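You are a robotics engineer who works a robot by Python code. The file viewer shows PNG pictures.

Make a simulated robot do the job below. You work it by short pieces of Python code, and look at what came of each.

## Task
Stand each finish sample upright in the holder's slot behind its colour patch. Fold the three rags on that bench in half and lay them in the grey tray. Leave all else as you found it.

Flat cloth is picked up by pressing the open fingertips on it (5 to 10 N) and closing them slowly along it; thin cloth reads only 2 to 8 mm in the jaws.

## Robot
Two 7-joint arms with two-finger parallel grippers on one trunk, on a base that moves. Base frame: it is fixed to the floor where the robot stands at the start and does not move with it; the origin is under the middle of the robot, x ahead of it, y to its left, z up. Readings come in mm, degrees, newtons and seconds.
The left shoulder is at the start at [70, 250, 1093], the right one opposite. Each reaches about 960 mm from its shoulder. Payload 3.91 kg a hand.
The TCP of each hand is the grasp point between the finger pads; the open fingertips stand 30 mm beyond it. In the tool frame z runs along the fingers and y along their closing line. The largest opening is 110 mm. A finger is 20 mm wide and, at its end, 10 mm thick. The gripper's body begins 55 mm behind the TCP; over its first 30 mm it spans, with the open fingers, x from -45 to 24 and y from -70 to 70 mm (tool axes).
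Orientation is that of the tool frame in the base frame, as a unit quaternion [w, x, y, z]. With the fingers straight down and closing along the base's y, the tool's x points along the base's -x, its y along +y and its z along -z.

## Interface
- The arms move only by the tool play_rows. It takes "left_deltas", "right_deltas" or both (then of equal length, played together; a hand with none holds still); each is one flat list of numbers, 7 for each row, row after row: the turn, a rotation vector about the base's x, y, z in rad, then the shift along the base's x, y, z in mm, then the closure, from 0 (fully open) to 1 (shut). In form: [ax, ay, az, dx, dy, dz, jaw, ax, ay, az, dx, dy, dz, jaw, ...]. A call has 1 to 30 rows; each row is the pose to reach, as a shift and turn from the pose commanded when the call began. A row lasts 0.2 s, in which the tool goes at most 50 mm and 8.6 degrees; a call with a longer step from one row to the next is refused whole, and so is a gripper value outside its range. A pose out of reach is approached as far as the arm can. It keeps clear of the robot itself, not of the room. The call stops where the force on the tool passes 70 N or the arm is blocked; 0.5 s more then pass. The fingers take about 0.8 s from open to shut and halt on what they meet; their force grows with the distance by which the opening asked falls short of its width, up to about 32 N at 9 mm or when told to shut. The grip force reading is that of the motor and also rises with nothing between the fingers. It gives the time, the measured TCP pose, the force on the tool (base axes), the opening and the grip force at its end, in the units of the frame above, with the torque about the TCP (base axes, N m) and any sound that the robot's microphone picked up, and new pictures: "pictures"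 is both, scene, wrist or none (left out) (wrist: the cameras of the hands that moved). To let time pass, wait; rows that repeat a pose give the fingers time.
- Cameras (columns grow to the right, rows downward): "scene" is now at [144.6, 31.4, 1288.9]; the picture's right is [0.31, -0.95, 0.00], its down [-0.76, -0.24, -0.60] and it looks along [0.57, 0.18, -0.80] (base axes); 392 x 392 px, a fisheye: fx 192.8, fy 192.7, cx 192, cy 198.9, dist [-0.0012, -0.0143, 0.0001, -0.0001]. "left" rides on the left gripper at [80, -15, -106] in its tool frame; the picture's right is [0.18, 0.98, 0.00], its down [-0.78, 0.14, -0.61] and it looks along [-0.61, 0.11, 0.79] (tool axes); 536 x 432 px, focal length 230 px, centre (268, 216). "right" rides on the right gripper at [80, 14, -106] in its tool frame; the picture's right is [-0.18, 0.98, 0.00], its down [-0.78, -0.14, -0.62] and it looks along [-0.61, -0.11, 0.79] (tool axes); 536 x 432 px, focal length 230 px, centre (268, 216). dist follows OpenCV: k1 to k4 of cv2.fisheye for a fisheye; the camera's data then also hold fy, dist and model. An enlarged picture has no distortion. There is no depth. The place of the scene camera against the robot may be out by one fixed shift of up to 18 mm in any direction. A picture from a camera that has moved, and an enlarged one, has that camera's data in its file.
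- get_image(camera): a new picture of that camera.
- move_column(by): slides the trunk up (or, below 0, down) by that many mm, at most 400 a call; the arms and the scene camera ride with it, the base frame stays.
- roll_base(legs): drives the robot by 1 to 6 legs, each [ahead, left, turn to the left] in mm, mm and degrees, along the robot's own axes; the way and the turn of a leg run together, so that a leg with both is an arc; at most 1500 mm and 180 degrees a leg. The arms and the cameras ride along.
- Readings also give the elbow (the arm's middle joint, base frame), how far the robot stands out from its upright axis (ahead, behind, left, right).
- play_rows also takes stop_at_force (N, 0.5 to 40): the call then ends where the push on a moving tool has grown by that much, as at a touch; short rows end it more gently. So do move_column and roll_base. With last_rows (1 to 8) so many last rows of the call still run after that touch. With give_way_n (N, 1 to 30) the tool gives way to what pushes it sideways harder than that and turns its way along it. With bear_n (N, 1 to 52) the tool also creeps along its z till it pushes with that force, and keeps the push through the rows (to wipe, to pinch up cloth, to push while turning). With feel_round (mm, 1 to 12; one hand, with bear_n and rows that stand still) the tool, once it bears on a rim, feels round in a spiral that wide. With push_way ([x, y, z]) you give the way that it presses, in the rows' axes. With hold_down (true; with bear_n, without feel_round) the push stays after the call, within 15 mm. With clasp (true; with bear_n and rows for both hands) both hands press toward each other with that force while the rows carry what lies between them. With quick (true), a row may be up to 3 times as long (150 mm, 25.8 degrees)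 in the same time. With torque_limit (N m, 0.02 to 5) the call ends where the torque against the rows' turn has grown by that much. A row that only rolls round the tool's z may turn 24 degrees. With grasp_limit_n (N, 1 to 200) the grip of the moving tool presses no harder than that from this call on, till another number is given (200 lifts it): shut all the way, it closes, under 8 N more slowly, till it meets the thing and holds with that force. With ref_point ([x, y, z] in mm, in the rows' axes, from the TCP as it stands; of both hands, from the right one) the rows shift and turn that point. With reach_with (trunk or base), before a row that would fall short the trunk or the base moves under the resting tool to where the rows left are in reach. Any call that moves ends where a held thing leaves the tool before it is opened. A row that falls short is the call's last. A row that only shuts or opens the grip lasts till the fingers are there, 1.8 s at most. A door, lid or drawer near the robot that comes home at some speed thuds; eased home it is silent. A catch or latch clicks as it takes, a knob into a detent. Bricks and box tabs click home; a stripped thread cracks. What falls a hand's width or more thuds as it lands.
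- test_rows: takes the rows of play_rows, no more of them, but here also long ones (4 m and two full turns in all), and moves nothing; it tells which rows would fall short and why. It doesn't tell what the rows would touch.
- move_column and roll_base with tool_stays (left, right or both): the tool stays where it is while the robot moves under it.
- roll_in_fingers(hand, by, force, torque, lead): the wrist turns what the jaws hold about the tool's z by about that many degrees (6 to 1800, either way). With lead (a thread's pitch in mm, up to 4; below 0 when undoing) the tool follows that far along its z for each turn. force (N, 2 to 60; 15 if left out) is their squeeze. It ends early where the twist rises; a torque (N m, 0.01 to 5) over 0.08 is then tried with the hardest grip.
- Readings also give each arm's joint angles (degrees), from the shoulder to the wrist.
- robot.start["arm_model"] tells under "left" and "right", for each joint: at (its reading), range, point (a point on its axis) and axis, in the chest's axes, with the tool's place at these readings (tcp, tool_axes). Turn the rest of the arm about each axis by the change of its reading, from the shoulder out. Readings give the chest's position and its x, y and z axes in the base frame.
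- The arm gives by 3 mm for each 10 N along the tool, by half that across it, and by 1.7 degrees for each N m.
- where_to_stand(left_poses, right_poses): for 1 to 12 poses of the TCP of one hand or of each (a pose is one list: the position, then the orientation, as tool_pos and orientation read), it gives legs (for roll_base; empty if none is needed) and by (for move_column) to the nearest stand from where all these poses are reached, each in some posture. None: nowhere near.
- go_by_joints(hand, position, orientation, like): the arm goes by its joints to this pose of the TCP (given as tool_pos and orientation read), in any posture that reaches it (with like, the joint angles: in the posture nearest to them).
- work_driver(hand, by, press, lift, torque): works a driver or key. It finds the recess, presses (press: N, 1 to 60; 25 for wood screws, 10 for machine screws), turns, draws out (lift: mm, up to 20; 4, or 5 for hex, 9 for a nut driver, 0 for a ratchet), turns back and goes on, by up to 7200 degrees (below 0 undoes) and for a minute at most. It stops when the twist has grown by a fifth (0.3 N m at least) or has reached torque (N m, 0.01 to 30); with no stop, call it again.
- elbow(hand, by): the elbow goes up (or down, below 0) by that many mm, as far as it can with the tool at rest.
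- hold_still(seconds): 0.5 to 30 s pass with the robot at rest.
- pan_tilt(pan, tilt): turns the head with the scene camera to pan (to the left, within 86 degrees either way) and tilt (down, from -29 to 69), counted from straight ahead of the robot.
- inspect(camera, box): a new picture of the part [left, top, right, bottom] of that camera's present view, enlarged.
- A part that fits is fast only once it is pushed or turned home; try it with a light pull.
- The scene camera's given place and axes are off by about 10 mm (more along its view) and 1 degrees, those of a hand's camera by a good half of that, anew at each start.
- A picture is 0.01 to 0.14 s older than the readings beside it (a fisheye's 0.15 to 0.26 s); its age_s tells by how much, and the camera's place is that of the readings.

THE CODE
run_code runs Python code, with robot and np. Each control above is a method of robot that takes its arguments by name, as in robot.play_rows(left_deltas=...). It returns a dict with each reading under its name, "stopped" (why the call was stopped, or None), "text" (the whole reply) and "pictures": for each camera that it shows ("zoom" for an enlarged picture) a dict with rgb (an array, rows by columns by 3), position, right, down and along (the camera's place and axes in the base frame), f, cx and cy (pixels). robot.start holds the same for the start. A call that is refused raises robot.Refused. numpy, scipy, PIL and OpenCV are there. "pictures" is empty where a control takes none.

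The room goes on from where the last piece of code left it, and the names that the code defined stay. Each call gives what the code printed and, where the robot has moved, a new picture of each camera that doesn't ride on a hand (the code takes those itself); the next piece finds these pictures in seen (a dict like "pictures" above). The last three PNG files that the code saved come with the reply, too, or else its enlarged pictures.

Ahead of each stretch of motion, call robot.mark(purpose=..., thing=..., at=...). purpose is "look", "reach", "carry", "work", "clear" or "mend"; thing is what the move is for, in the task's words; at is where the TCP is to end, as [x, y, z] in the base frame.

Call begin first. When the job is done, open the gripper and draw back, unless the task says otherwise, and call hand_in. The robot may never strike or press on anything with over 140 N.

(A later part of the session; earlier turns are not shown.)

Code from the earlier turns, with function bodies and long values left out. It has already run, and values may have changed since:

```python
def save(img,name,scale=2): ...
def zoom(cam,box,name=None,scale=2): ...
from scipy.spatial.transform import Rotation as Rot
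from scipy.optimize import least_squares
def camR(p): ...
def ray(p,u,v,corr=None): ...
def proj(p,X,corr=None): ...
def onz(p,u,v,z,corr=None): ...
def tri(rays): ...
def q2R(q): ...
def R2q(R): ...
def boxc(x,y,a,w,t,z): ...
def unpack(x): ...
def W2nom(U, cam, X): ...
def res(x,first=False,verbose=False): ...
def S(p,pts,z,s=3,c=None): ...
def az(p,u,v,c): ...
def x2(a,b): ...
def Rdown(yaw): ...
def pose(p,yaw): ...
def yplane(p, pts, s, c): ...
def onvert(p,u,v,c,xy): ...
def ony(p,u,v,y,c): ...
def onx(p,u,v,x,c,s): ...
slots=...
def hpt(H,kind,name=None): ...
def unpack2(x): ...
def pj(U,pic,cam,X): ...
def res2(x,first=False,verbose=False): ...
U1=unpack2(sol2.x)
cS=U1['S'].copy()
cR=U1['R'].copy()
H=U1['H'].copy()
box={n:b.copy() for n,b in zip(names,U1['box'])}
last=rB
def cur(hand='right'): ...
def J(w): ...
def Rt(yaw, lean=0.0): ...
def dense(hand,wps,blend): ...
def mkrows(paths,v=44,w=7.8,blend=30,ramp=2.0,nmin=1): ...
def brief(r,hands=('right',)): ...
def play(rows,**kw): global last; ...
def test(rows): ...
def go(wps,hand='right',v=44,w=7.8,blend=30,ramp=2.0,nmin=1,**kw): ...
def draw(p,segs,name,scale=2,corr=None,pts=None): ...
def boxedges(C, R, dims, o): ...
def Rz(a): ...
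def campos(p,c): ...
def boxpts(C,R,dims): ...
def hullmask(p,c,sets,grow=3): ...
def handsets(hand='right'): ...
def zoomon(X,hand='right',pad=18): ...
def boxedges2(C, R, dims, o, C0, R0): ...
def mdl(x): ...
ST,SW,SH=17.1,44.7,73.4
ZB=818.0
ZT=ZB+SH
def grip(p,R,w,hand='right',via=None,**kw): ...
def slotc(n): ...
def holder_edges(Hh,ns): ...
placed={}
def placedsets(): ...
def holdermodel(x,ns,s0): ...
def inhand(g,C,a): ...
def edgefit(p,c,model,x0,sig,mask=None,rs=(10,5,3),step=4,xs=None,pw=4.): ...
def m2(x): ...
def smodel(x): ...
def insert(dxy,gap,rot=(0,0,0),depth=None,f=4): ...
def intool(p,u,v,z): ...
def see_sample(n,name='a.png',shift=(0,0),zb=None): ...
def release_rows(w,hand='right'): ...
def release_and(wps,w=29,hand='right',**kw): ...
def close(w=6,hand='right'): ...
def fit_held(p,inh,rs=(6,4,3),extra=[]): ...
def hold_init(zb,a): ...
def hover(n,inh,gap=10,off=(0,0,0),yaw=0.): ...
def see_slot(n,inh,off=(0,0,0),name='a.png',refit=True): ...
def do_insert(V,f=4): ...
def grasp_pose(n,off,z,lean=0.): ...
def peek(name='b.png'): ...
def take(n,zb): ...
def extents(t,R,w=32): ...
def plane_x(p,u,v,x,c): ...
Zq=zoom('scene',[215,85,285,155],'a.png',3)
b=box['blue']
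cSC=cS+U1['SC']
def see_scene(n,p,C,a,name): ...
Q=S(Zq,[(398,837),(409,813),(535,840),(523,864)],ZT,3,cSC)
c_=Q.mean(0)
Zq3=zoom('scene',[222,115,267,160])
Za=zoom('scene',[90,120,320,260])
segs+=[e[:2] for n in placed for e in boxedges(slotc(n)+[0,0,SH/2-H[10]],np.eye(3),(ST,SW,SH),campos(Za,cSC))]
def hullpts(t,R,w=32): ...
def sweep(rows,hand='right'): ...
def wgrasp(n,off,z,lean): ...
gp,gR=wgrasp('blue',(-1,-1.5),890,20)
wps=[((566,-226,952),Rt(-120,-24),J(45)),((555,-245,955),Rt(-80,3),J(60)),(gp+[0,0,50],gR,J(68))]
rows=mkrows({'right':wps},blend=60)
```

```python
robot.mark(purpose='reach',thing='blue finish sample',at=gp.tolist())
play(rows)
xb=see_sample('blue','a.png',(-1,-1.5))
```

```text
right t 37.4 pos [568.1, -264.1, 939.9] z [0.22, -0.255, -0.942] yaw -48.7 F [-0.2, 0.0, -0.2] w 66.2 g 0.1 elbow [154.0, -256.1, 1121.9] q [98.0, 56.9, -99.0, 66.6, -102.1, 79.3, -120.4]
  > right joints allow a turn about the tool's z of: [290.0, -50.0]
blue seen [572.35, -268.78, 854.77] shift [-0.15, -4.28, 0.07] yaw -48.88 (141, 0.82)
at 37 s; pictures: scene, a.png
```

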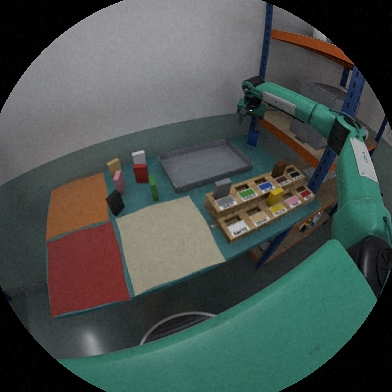

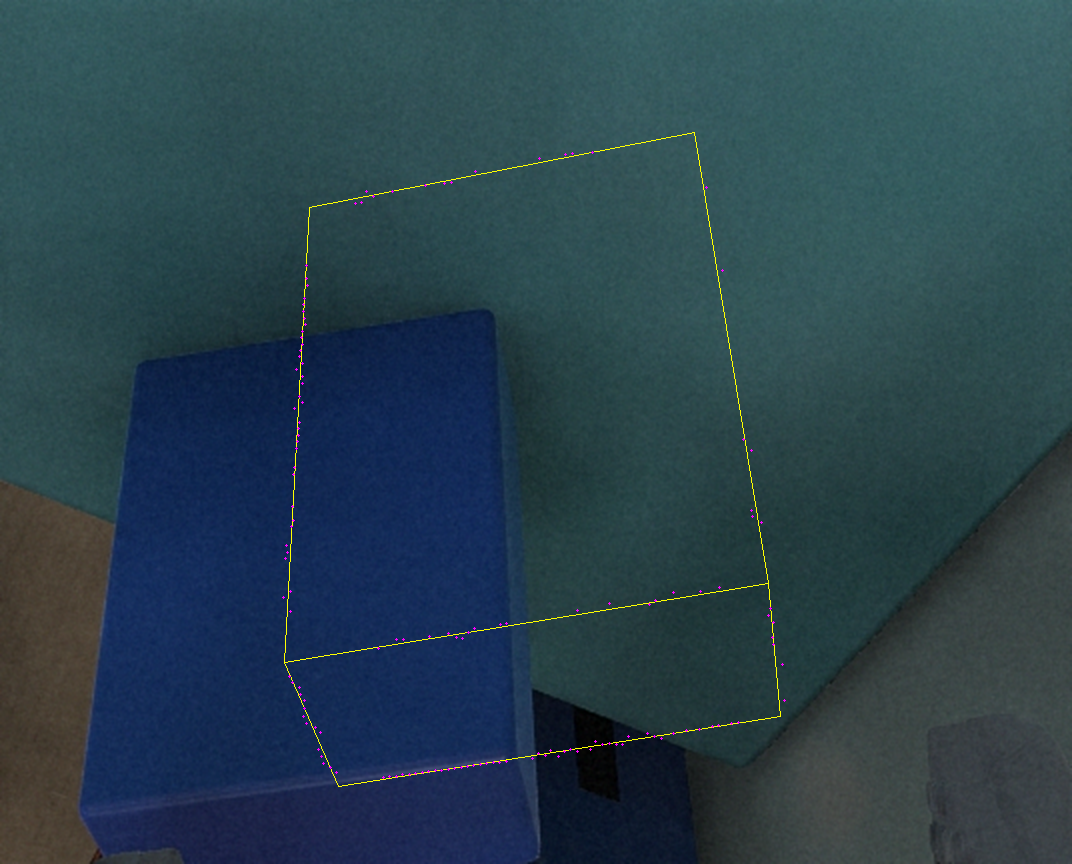

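```python
P=robot.get_image(camera='right')['pictures']['right']; save(P['rgb'],'b.png')
Zq3=zoom('scene',[225,100,285,160],'c.png',3)
pb=zoom('right',[160,100,330,240],'a.png',2)
print(last['text'])
```

```text
clock: 37.4
left_tool_pos: [348.1, 829.5, 1060.6]
left_orientation: [0.002, -0.003, 1.0, -0.001]
left_force: [0.2, 0.0, 0.4]
left_moment: [0.0, 0.03, -0.01]
left_width: 110.1
left_gripper_force: 0.0
left_joint angles: [140.4, 75.9, -125.1, 101.1, 103.6, -101.3, 23.2]
left_elbow: [3.0, 952.9, 1172.0]
right_tool_pos: [568.1, -264.1, 939.9]
right_orientation: [0.155, 0.406, 0.898, -0.072]
right_force: [-0.2, 0.0, -0.2]
right_moment: [-0.03, -0.04, 0.02]
right_width: 66.2
right_gripper_force: 0.1
right_joint angles: [98.0, 56.9, -99.0, 66.6, -102.1, 79.3, -120.4]
right_elbow: [154.0, -256.1, 1121.9]
right joints allow a turn about the tool's z of: [290.0, -50.0]
trunk travel left (down, up): [-527.0, 413.0]
robot x, y, heading: [-148.1, 319.4, 0.1]
stands out: [760.0, 290.0, 710.0, 650.0]
chest position: [-145.1, 319.0, 1091.7]
chest axes: [[1.0, -0.0006, -0.0034], [0.0006, 1.0, 0.0], [0.0034, 0.0, 1.0]]
head pan, tilt: [-25.0, 48.0]
at 37 s; pictures: b.png, c.png, a.png
```

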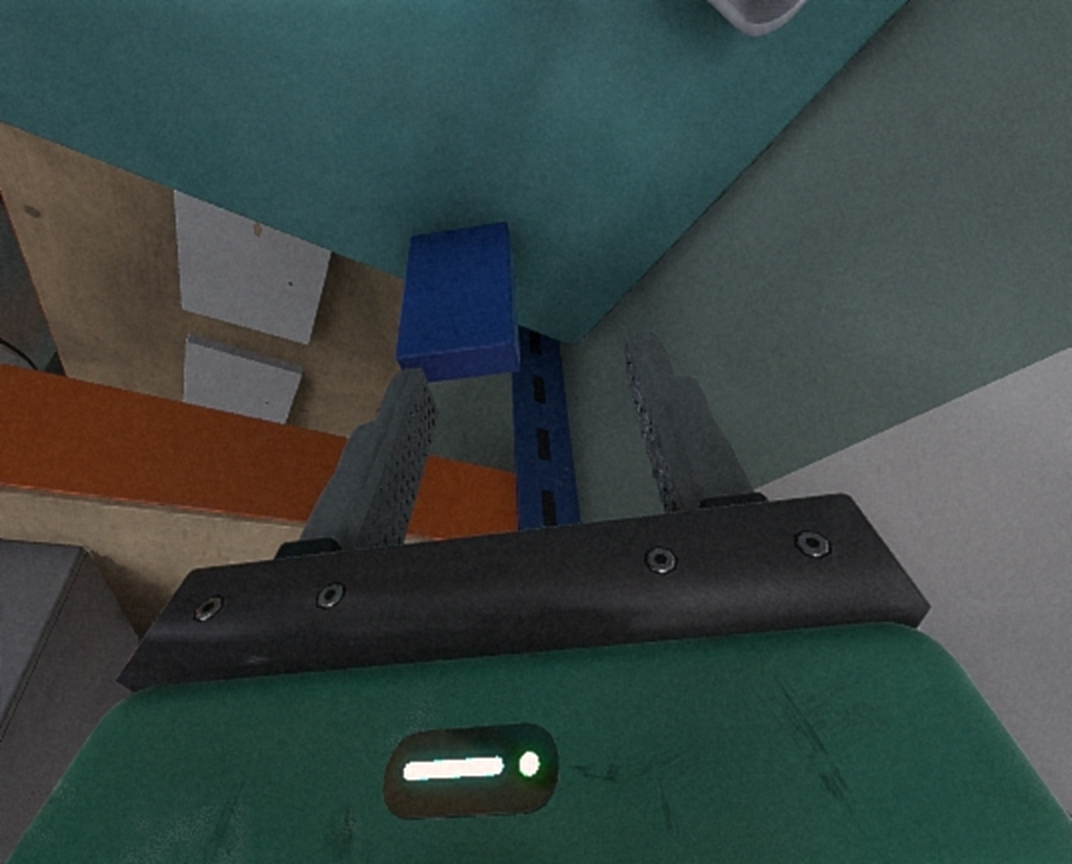

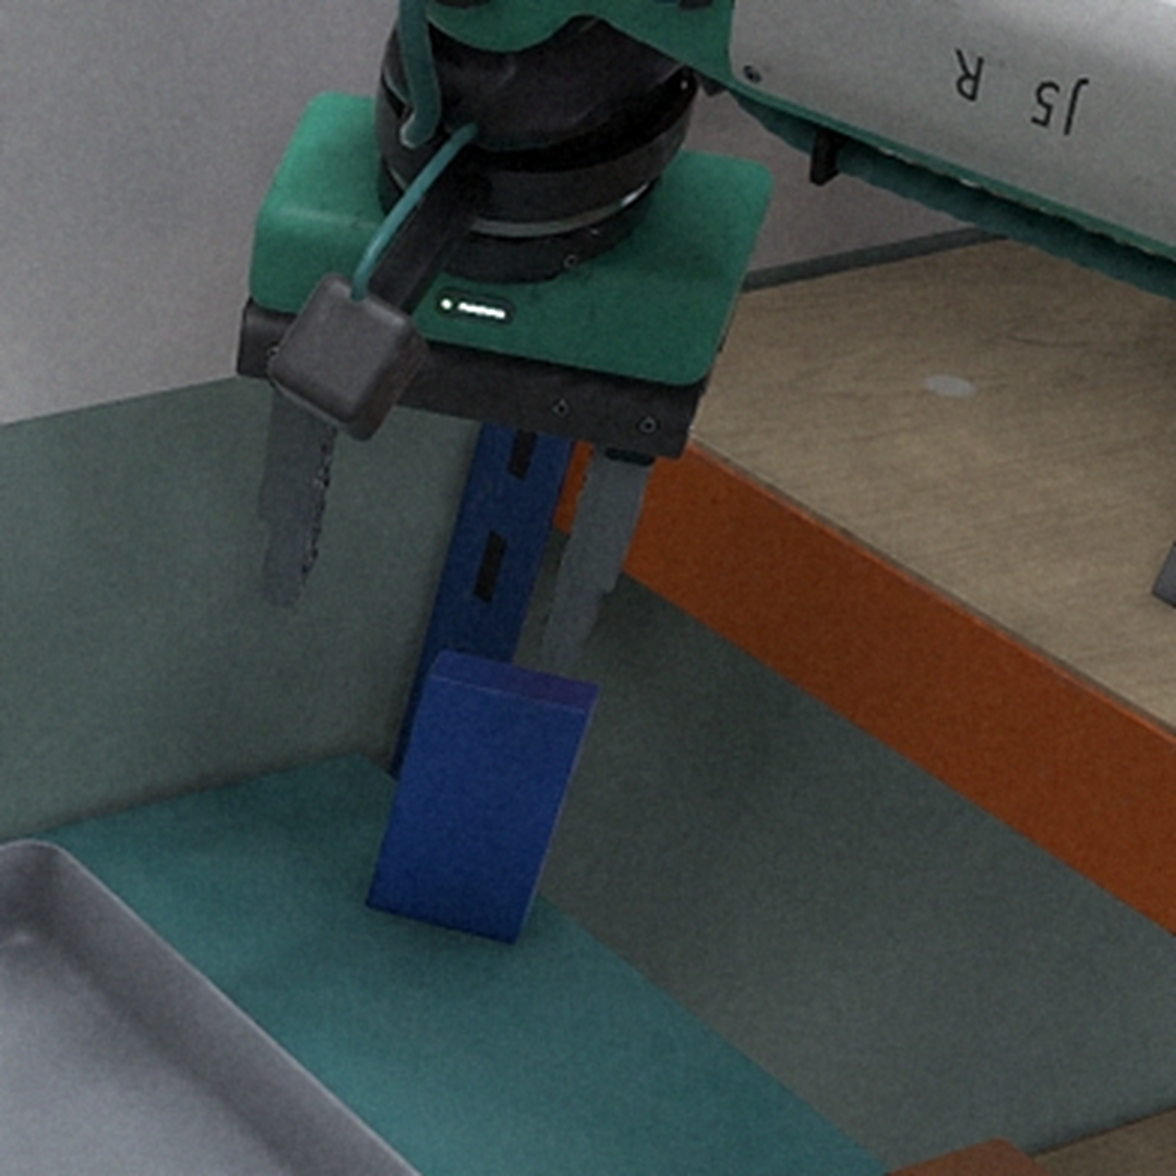

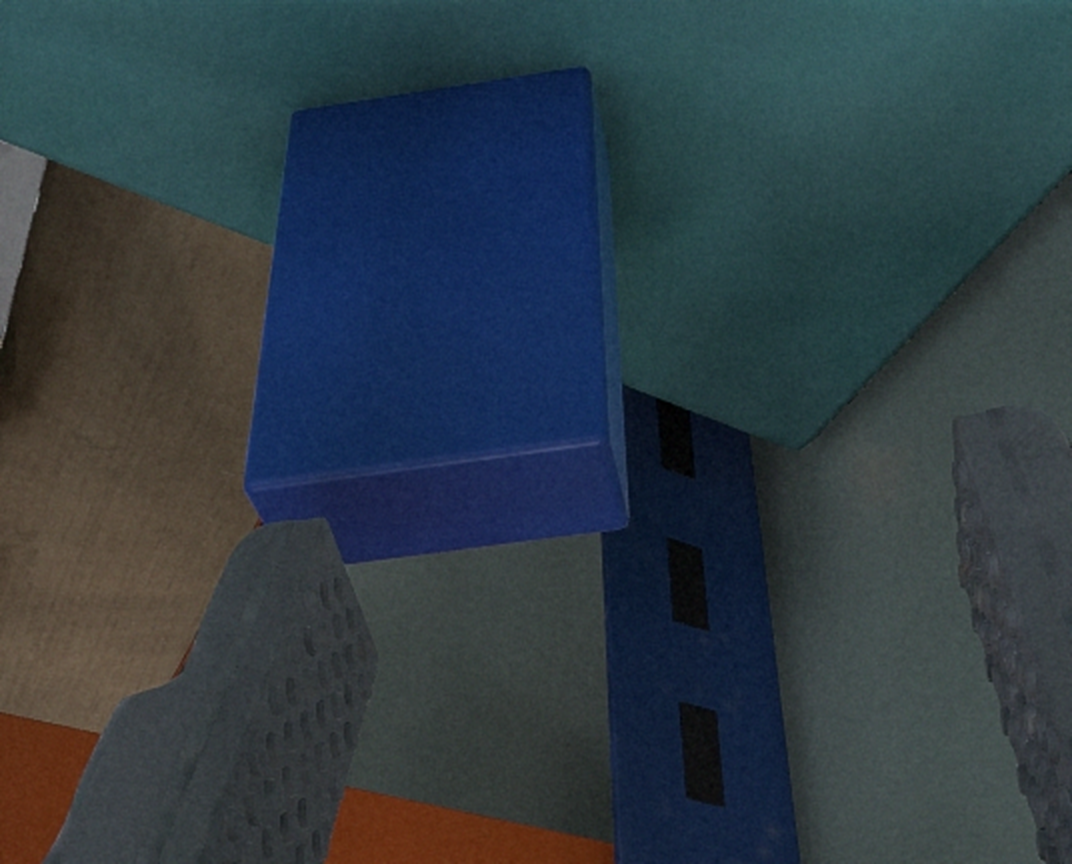

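```python
Q=S(pb,[(293,112),(590,66)],ZB+.5,2,cR); Q2=S(pb,[(244,487),(607,439),(630,528)],ZT,2,cR); print(Q,Q2)
e=Q2[1]-Q2[0]; a=np.arctan2(-e[0],e[1]); c_=(Q2[0]+Q2[2])/2; box['blue']=np.array([c_[0],c_[1],a]); print(box['blue'],np.degrees(a))
x1=see_sample('blue',None if False else 'a.png')
last=robot.hold_still(seconds=1.0)
x2_=see_sample('blue','a.png')
# lower edge of the beam (a line along x) from the two cameras
def xline(p,pts,s,c):
    ds=[ray(p,u/s,v/s,c) for u,v in pts]; o=ds[0][0]
    return np.array([o[1],o[2]]),np.mean([np.array([d[1],d[2]])/np.hypot(d[1],d[2]) for _,d in ds],0)
print('beam lower edge (y,z)',x2(xline(P,[(0,364),(510,471)],2,cR),xline(Zq3,[(625,572),(1176,935)],3,cSC)))
print('beam upper edge (y,z)',x2(xline(P,[(0,485),(300,518)],2,cR),xline(Zq3,[(695,443),(1176,735)],3,cSC)))
print('bench edge',S(P,[(0,122),(400,279)],ZB,2,cR),'far',S(P,[(590,335),(905,3)],ZB,2,cR))
print('dado (x,z)',x2(yplane(P,[(760,485),(1072,348)],2,cR),yplane(Zq3,[(0,425),(235,378)],3,cSC)))
```

```text
[[ 539.7 -305.6  818.5]
 [ 574.2 -277.3  818.5]] [[ 539.9 -305.7  891.4]
 [ 574.5 -277.6  891.4]
 [ 585.2 -290.5  891.4]]
[ 562.5 -298.1   -0.9] -50.8413368808178
blue seen [562.58, -298.23, 854.51] shift [0.04, -0.15, -0.19] yaw -51.27 (344, 0.4)
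blue seen [562.22, -298.18, 854.51] shift [-0.32, -0.1, -0.19] yaw -51.39 (321, 0.46)
beam lower edge (y,z) [-220.   979.8]
beam upper edge (y,z) [-345.   944.1]
bench edge [[ 399.6 -333.4  818. ]
 [ 542.9 -331.8  818. ]] far [[ 652.3 -317.4  818. ]
 [ 649.3 -145.4  818. ]]
dado (x,z) [639.7 952. ]
at 38 s; pictures: scene, a.png
```

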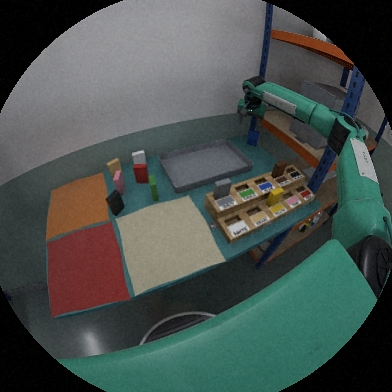

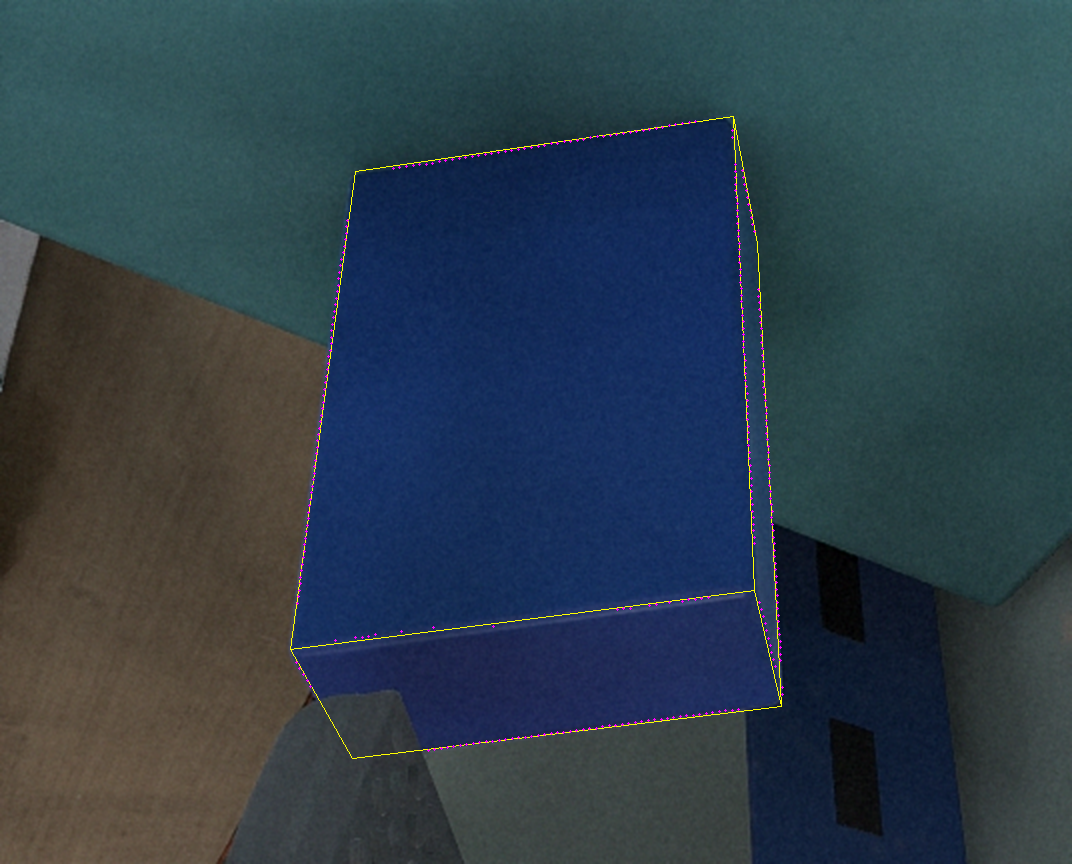

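```python
box['blue']=np.array([562.3,-298.2,np.radians(-51.2)])
gp,gR=wgrasp('blue',(0,0),890,33); print(gp)
wps=[(gp-gR[:,2]*52+[0,0,2],gR,J(62)),(gp,gR,None)]
rows=mkrows({'right':wps},v=25,w=5,blend=12); sweep(rows['right']); extents(gp,gR,62)
robot.mark(purpose='reach',thing='blue finish sample',at=gp.tolist())
play(rows)
xb=see_sample('blue','a.png')
t,R=cur(); print('in tool',R.T@(np.array([xb[0],xb[1],878])-t))
```

```text
[ 557.  -294.   888.1]
fing xmax 612.0 ymin -339.0 zmin 857.0 end [ 604. -339.  857.]
body xmax 614.0 ymin -325.0 zmin 921.0 end [ 598. -325.  921.]
cam xmax 530.0 ymin -214.0 zmin 909.0 end [ 517. -214.  909.]
wrist xmax 577.0 ymin -269.0 zmin 992.0 end [ 547. -268.  992.]
   fing [497.0, -339.0, 857.0] [604.0, -235.0, 940.0]
   body [460.0, -325.0, 921.0] [598.0, -194.0, 1010.0]
   cam [451.0, -214.0, 909.0] [517.0, -144.0, 968.0]
   wrist [437.0, -268.0, 992.0] [547.0, -158.0, 1102.0]
right t 40.1 pos [557.0, -294.1, 887.6] z [0.343, -0.429, -0.835] yaw -51.1 F [0.0, 0.1, -0.2] w 63.2 g 0.1 elbow [126.7, -275.0, 1102.1] q [93.8, 61.8, -102.6, 75.3, -118.0, 68.8, -107.6]
  > right joints allow a turn about the tool's z of: [290.0, -60.0]
blue seen [562.64, -299.09, 852.9] shift [0.34, -0.89, -1.8] yaw -50.75 (313, 0.33)
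in tool [-0.9  1.3 12.1]
at 40 s; pictures: scene, a.png
```

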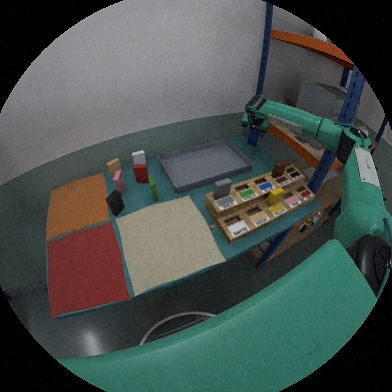

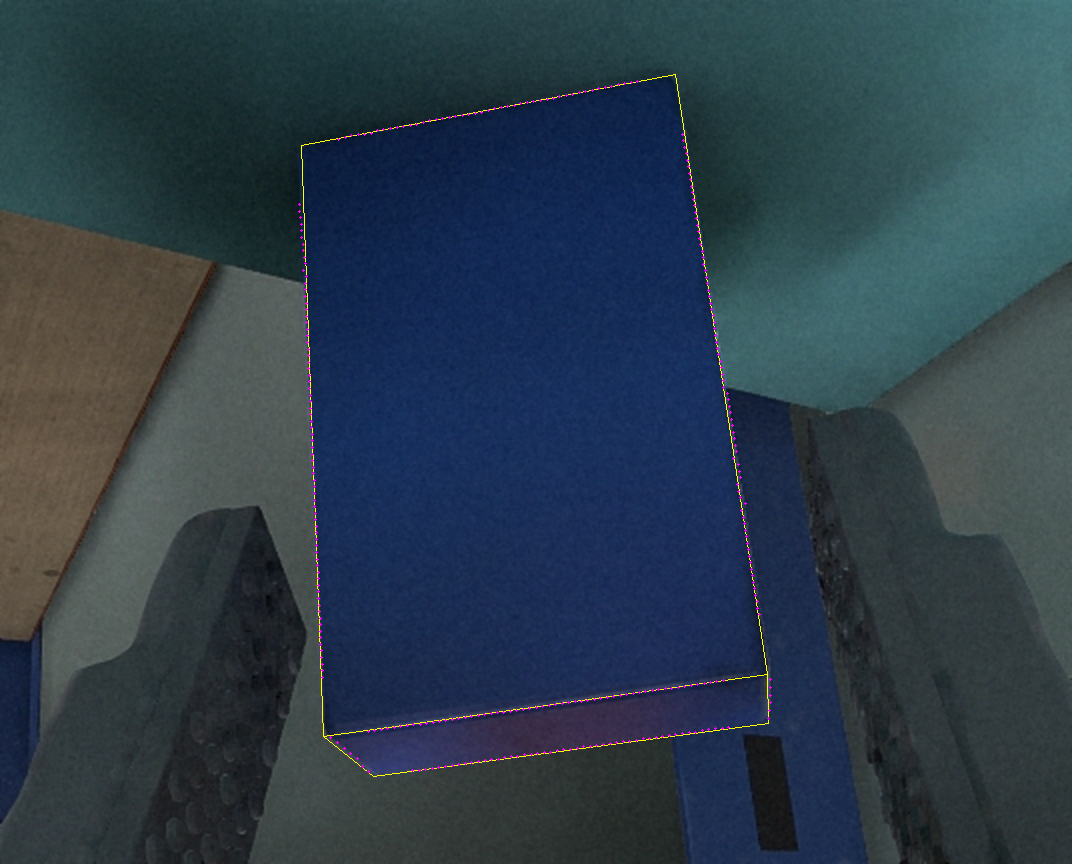

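```python
close(33)
assert 42<last['right_width']<47
def fit_held2(p,inh,sig=(3,2,1,.004,.01,.006),rs=(6,4,3),c=None,extra=[]):
    c=cR if c is None else c
    t,R=cur(); C0=t+R@inh[0]; R0=R@inh[1]; o=campos(p,c)
    def sm(x):
        Rs=R0@Rot.from_rotvec(x[3:6]).as_matrix()
        return [(A,B,None) for A,B,s_ in boxedges2(C0+R0@x[:3],Rs,(ST,SW,SH),o,C0,R0) if s_]
    xs,pts,q=edgefit(p,c,sm,np.zeros(6),sig,hullmask(p,c,[X+R@[0,1.5,0] for X in handsets()]+extra,0),rs=rs)
    Rs=R0@Rot.from_rotvec(xs[3:6]).as_matrix(); C=C0+R0@xs[:3]
    print('held',xs[:3].round(2).tolist(),np.degrees(xs[3:]).round(2).tolist(),q)
    return (R.T@(C-t),R.T@Rs),[e[:2] for e in sm(xs)],pts
t,R=cur(); a=np.arctan2(-R[0,1],R[1,1])
inh=inhand((t,R),[xb[0],xb[1],817.5+SH/2],a)
pc=zoomon(boxpts(t+R@inh[0],R@inh[1],(ST,SW,SH)),pad=12)
inh,segs,pts=fit_held2(pc,inh); draw(pc,segs,'b.png',2,cR,pts); print(inh[0],(t+R@inh[0])-[0,0,SH/2]); del box['blue']
off=np.array([-0.9,-2.4,0.6])
hp_,hR_=hover('blue',inh,8,off); drop=t[2]-817.5
robot.mark(purpose='carry',thing='blue finish sample',at=[float(hp_[0]),float(hp_[1]),float(hp_[2]-26)])
wps=[((t[0]-22,t[1]+30,t[2]+50),R,None),((480,-170,900+drop),Rt(-25,33),None),((hp_[0],hp_[1],900+drop),hR_,None),(hp_,hR_,None)]
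rows=mkrows({'right':wps},blend=[0,25,60,12,0]); sweep(rows['right']); test(rows)
```

```text
right t 40.7 pos [557.0, -293.7, 887.9] z [0.343, -0.429, -0.836] yaw -51.0 F [-0.1, -0.2, 0.4] w 45.1 g 32.4 elbow [126.7, -275.0, 1102.1] q [93.8, 61.8, -102.6, 75.3, -118.0, 68.9, -107.6]
  > right joints allow a turn about the tool's z of: [290.0, -60.0]
held [-0.66, -0.08, -0.35] [-0.11, -0.12, 0.01] (208, 0.36)
[12.8  1.  32.3] [ 562.2 -298.6  817.1]
fing xmax 590.0 ymin -325.0 zmin 865.0 end [ 317. -148.  922.]
body xmax 594.0 ymin -319.0 zmin 928.0 end [ 295. -177.  985.]
cam xmax 513.0 ymin -209.0 zmin 916.0 end [ 186. -121.  973.]
wrist xmax 543.0 ymin -262.0 zmin 1000.0 end [ 243. -171. 1057.]
every row is in reach
at 41 s; pictures: scene, b.png
```

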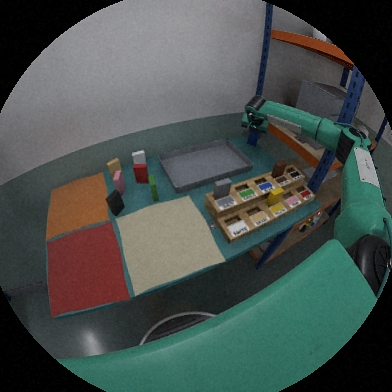

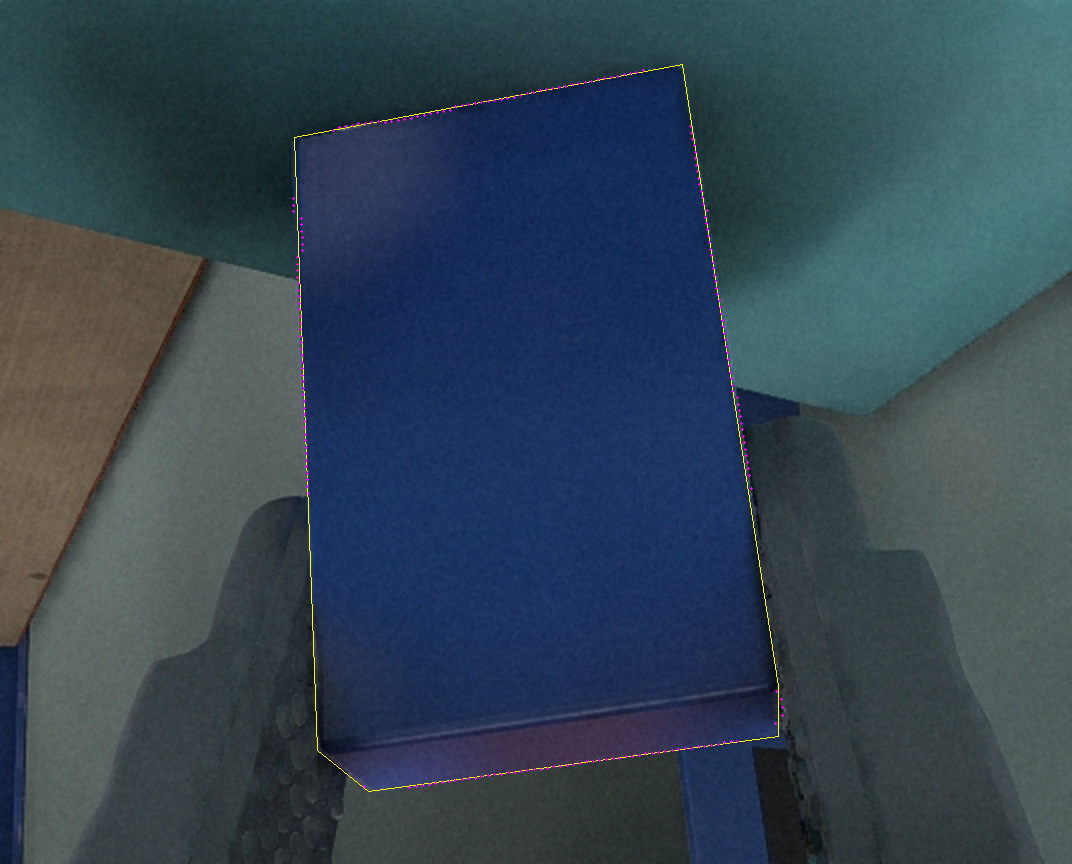

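```python
play(rows)
V=see_slot('blue',inh,off,refit=False)
def scene_check(n,inh,name='c.png'):
    t,R=cur(); C0=t+R@inh[0]; R0=R@inh[1]; s0=slotc(n); row,col=slots[n]
    P=robot.get_image(camera='scene')['pictures']['scene']
    X=np.vstack([hpt(H,k,n) for k in('slot','label')]+[boxpts(C0,R0,(ST,SW,SH))]); q=proj(P,X,cSC); m=(q.min(0)+q.max(0))/2; h=max(22,(q.max(0)-q.min(0)).max()/2+6)
    p=zoom('scene',[m[0]-h,m[1]-h,m[0]+h,m[1]+h],name,3); return p
ps=scene_check('blue',inh)
```

```text
right t 43.7 pos [291.6, -116.9, 952.9] z [0.548, -0.002, -0.836] yaw -0.3 F [0.1, -0.1, -0.9] w 45.1 g 31.9 elbow [-116.2, -329.9, 1079.0] q [102.6, 98.3, -96.8, 136.5, -108.6, 69.4, -138.3]
  > right joints allow a turn about the tool's z of: [310.0, -30.0]
held [-1.13, -0.82, 0.06] [-0.05, 0.03, 0.01] (136, 0.25)
holder [-1.3, -0.61, 1.51] [0.08, -0.01, 0.06] (165, 0.22)
slot - sample bottom [0.04, 1.76, -7.06] turn [-0.11, 0.04, 0.46]
at 44 s; pictures: scene, a.png, c.png
```

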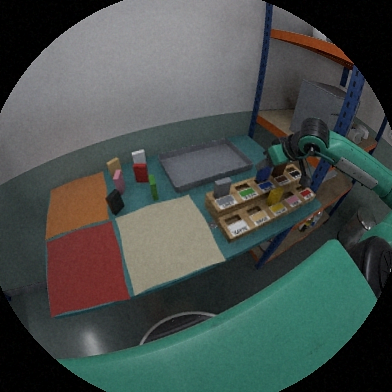

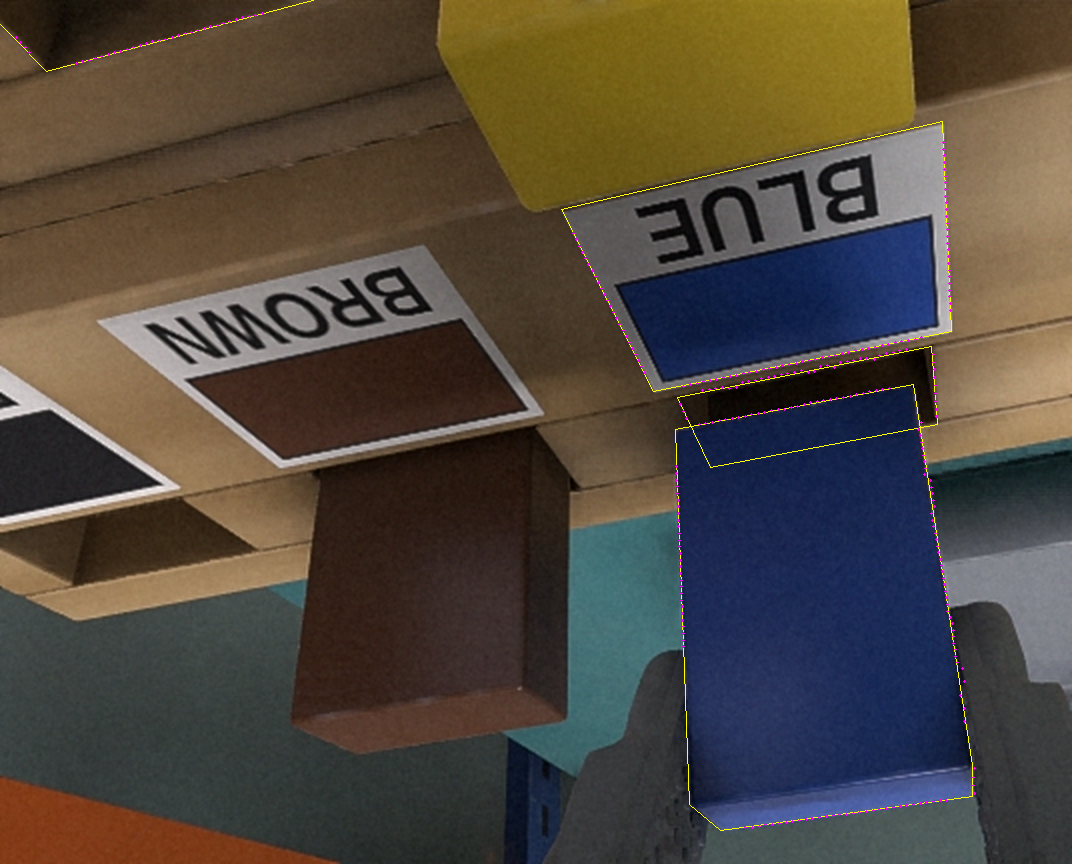

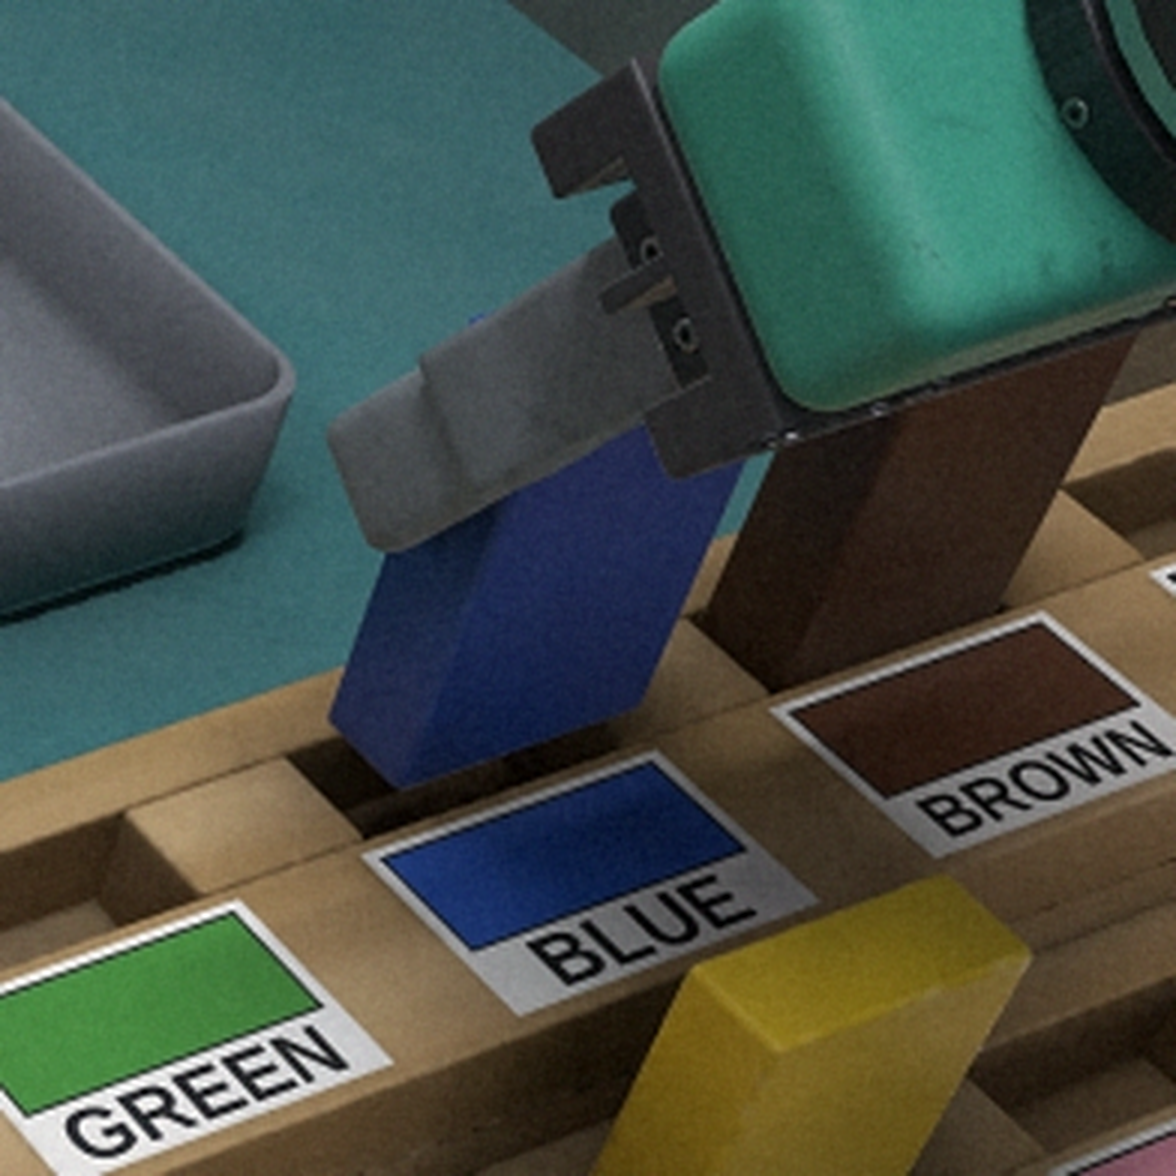

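```python
def two_view(n,V,ps,inh,names_=('a.png','c.png')):
    t,R=cur(); C0=t+R@inh[0]; R0=R@inh[1]; s0=slotc(n); row,col=slots[n]; xh=V['xh']; p=V['p']
    ns=[m for m,(r_,c_) in slots.items() if abs(c_-col)<=1]
    hs=[X+R@[0,1.5,0] for X in handsets()]+[hullpts(t,R)['body'],hullpts(t,R)['cam']]
    pl=[X+xh[:3] for X in placedsets()]
    # the holder in the scene picture
    mask=hullmask(ps,cSC,hs+pl+[boxpts(C0,R0,(ST,SW,SH))],7)
    lab=lambda x:[e for e in holdermodel(x,ns,s0) if e[2][1]>0]
    xs,pts,q=edgefit(ps,cSC,lab,np.r_[xh[:3],0,0,0],[8,8,.1,.002,.002,.01],mask,rs=(14,7,4,3)); print('scene holder',xs[:3].round(2).tolist(),q)
    Rh=Rot.from_rotvec(xh[3:]).as_matrix(); Rsn=Rot.from_rotvec(xs[3:]).as_matrix()
    toS=lambda X: s0+xs[:3]+(X-s0-xh[:3])
    oh,os_=campos(p,cR),campos(ps,cSC)
    def sm(x,o,T):
        Rs=R0@Rot.from_rotvec(x[3:6]).as_matrix()
        return [(T(A),T(B),None) for A,B,s_ in boxedges2(C0+x[:3],Rs,(ST,SW,SH),o,C0,R0) if s_]
    I=lambda X:X; sg=[3,3,3,.004,.01,.006]
    _,m1,q1=edgefit(p,cR,lambda x:sm(x,oh,I),np.zeros(6),sg,hullmask(p,cR,hs[:-2],1),rs=(6,4,3))
    _,m2,q2=edgefit(ps,cSC,lambda x:sm(x,os_,toS),np.zeros(6),sg,hullmask(ps,cSC,[toS(X) for X in hs],5),rs=(8,5,3))
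    def dist(pic,c,E,M):
        a=proj(pic,np.array([e[0] for e in E]),c); b_=proj(pic,np.array([e[1] for e in E]),c); d=b_-a
        s=np.clip(((M[:,None]-a)*d).sum(2)/(d*d).sum(1),0,1); k=np.argmin(np.linalg.norm(M[:,None]-a-s[...,None]*d,axis=2),1)
        tt=d[k]/np.linalg.norm(d[k],axis=1)[:,None]; return (M[:,0]-a[k,0])*tt[:,1]-(M[:,1]-a[k,1])*tt[:,0]
    f=lambda x:np.r_[dist(p,cR,sm(x,oh,I),m1),dist(ps,cSC,sm(x,os_,toS),m2),x/np.array(sg)*2]
    x=least_squares(f,np.zeros(6),loss='soft_l1',x_scale=sg).x
    draw(p,[e[:2] for e in sm(x,oh,I)],names_[0],2,cR,m1); draw(ps,[e[:2] for e in sm(x,os_,toS)+lab(xs)],names_[1],3,cSC,m2)
    Rs=R0@Rot.from_rotvec(x[3:]).as_matrix(); bot=C0+x[:3]-Rs[:,2]*SH/2; rel=s0+xh[:3]-bot
    print('shift',x[:3].round(2).tolist(),np.degrees(x[3:]).round(2).tolist(),q1,q2,'slot - bottom',rel.round(2).tolist())
    return dict(rel=rel)
V2=two_view('blue',V,ps,inh)
```

```text
scene holder [-0.89, 1.76, 1.51] (186, 0.13)
shift [-0.59, -0.76, -0.14] [-0.2, 0.74, 0.19] (136, 0.19) (60, 0.26) slot - bottom [1.11, 2.65, -6.92]
at 44 s; pictures: a.png, c.png
```

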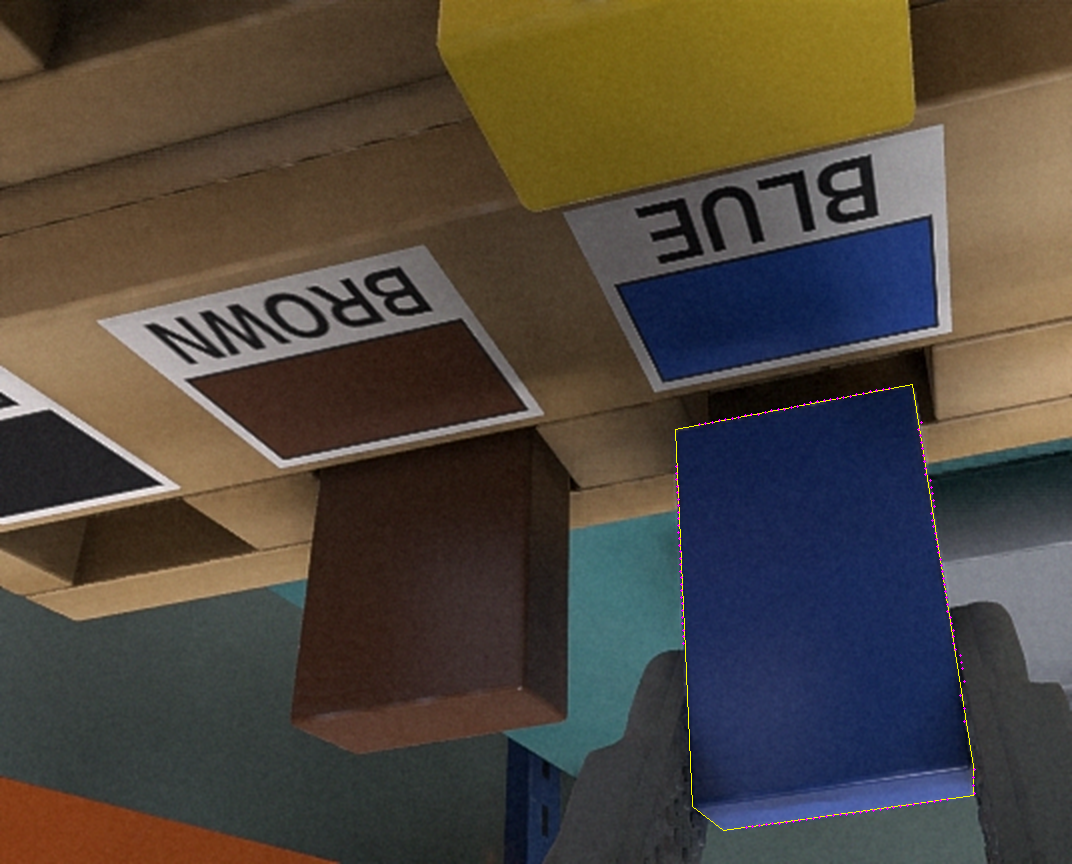

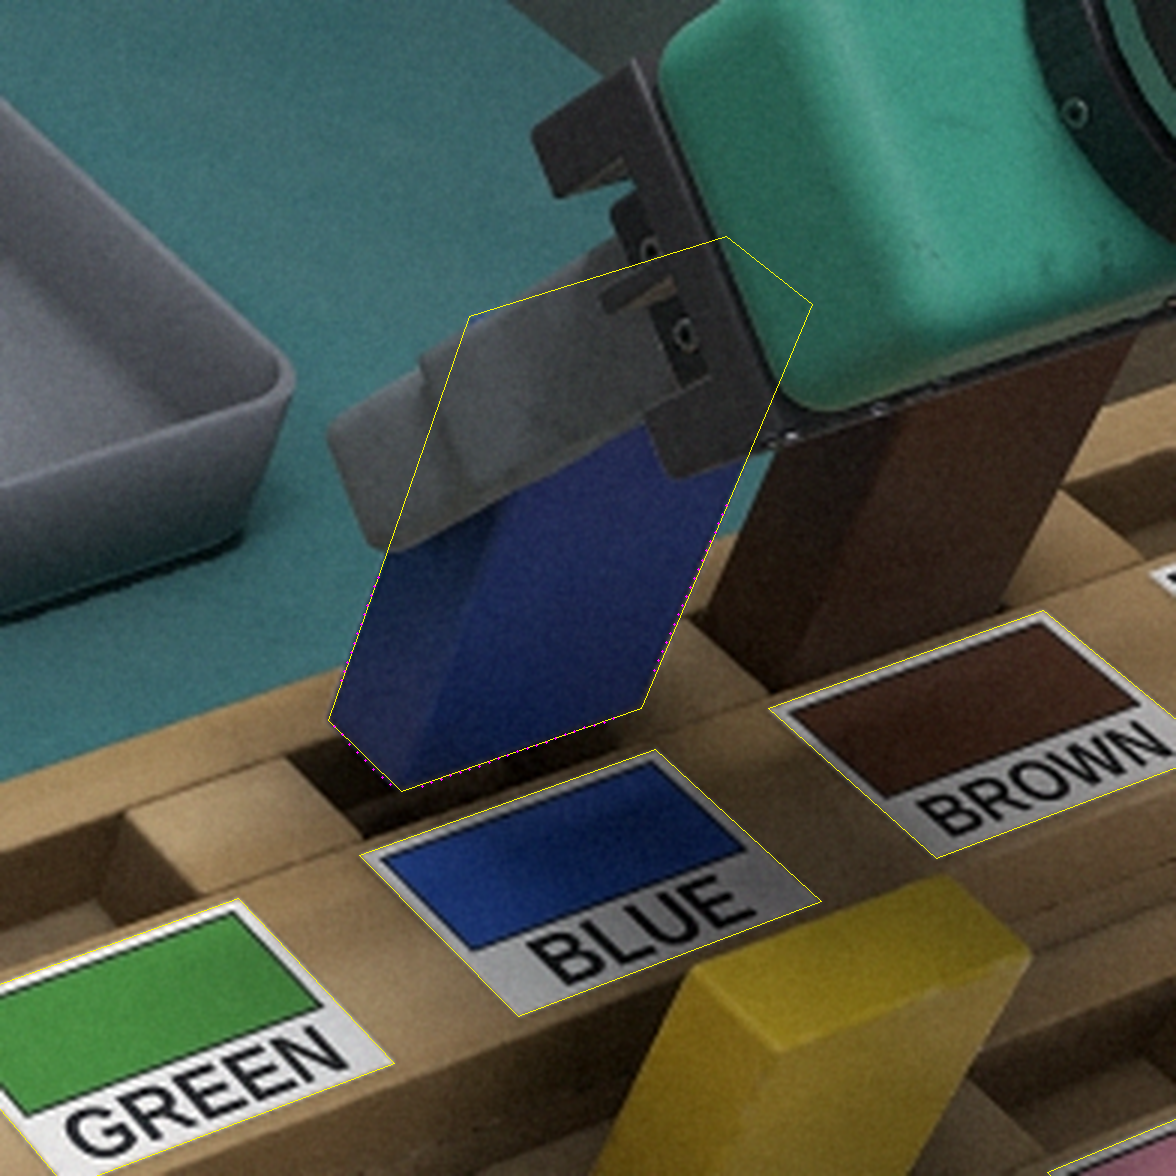

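```python
do_insert(V2); placed['blue']=1
P=robot.get_image(camera='right')['pictures']['right']; save(P['rgb'],'a.png')
```

```text
right t 46.1 pos [292.6, -113.9, 926.5] z [0.55, -0.002, -0.835] yaw -0.3 F [-0.1, -0.7, 1.9] w 45.1 g 32.1 elbow [-114.0, -330.0, 1079.9] q [99.5, 98.0, -99.3, 136.8, -113.2, 65.7, -136.1]
  > right joints allow a turn about the tool's z of: [310.0, -30.0]
below the rim by 19.5
at 46 s; pictures: scene, a.png
```

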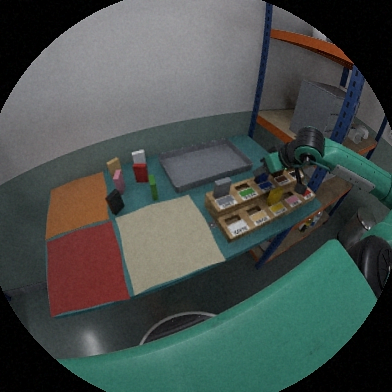

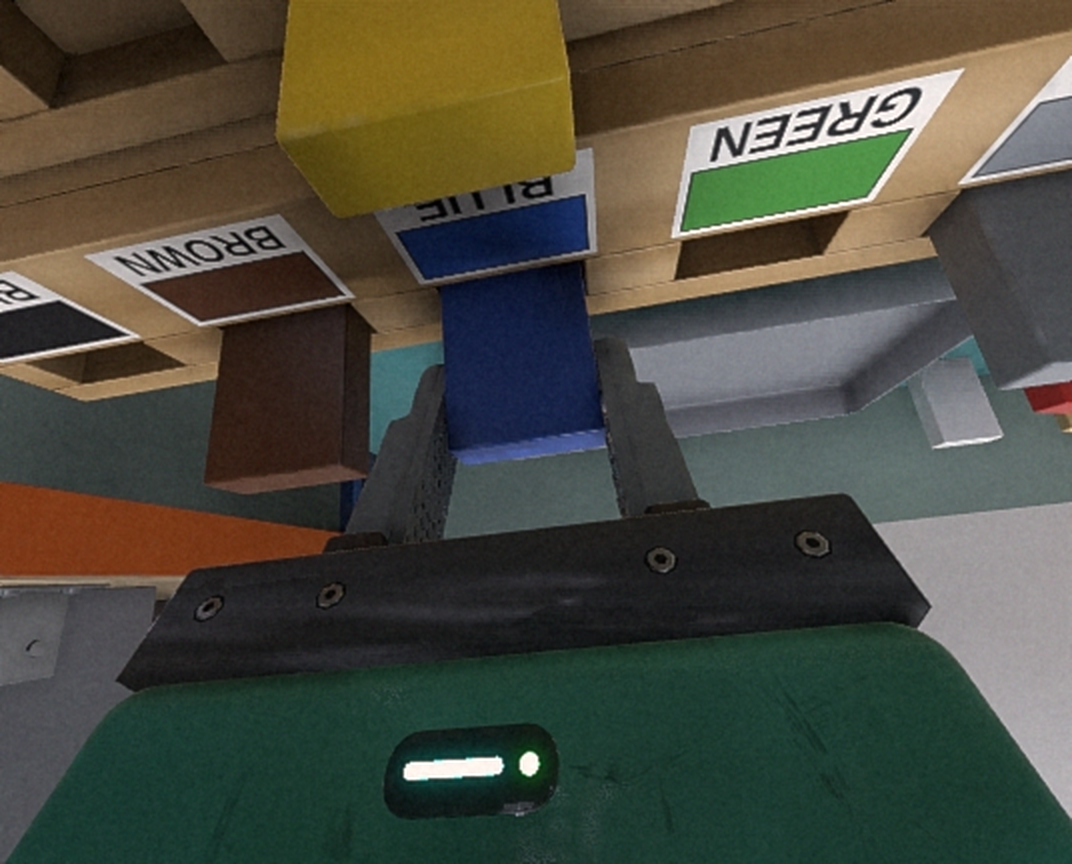

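```python
offC=(-0.9,-0.5)
gp,gR=grasp_pose('green',offC,890)
t,R=cur()
robot.mark(purpose='reach',thing='green finish sample',at=gp.tolist())
release_and([((t[0],t[1],984),R,None),((gp[0]-15,gp[1]-40,980),Rt(-8,3),J(38)),(gp+[0,0,46],gR,J(36))],w=58,blend=[0,14,40,0])
xb=see_sample('green','a.png',offC)
```

```text
right t 49.4 pos [426.4, 206.7, 934.5] z [-0.006, -0.002, -1.0] yaw -8.4 F [0.4, 0.1, 0.0] w 37.1 g 0.0 elbow [265.0, -129.0, 1147.9] q [99.8, 32.3, -97.5, 100.9, -82.2, 86.4, -103.9]
  > right joints allow a turn about the tool's z of: [280.0, -60.0]
green seen [424.66, 208.21, 855.5] shift [-2.42, -0.28, 0.8] yaw 81.99 (296, 0.49)
at 49 s; pictures: scene, a.png
```

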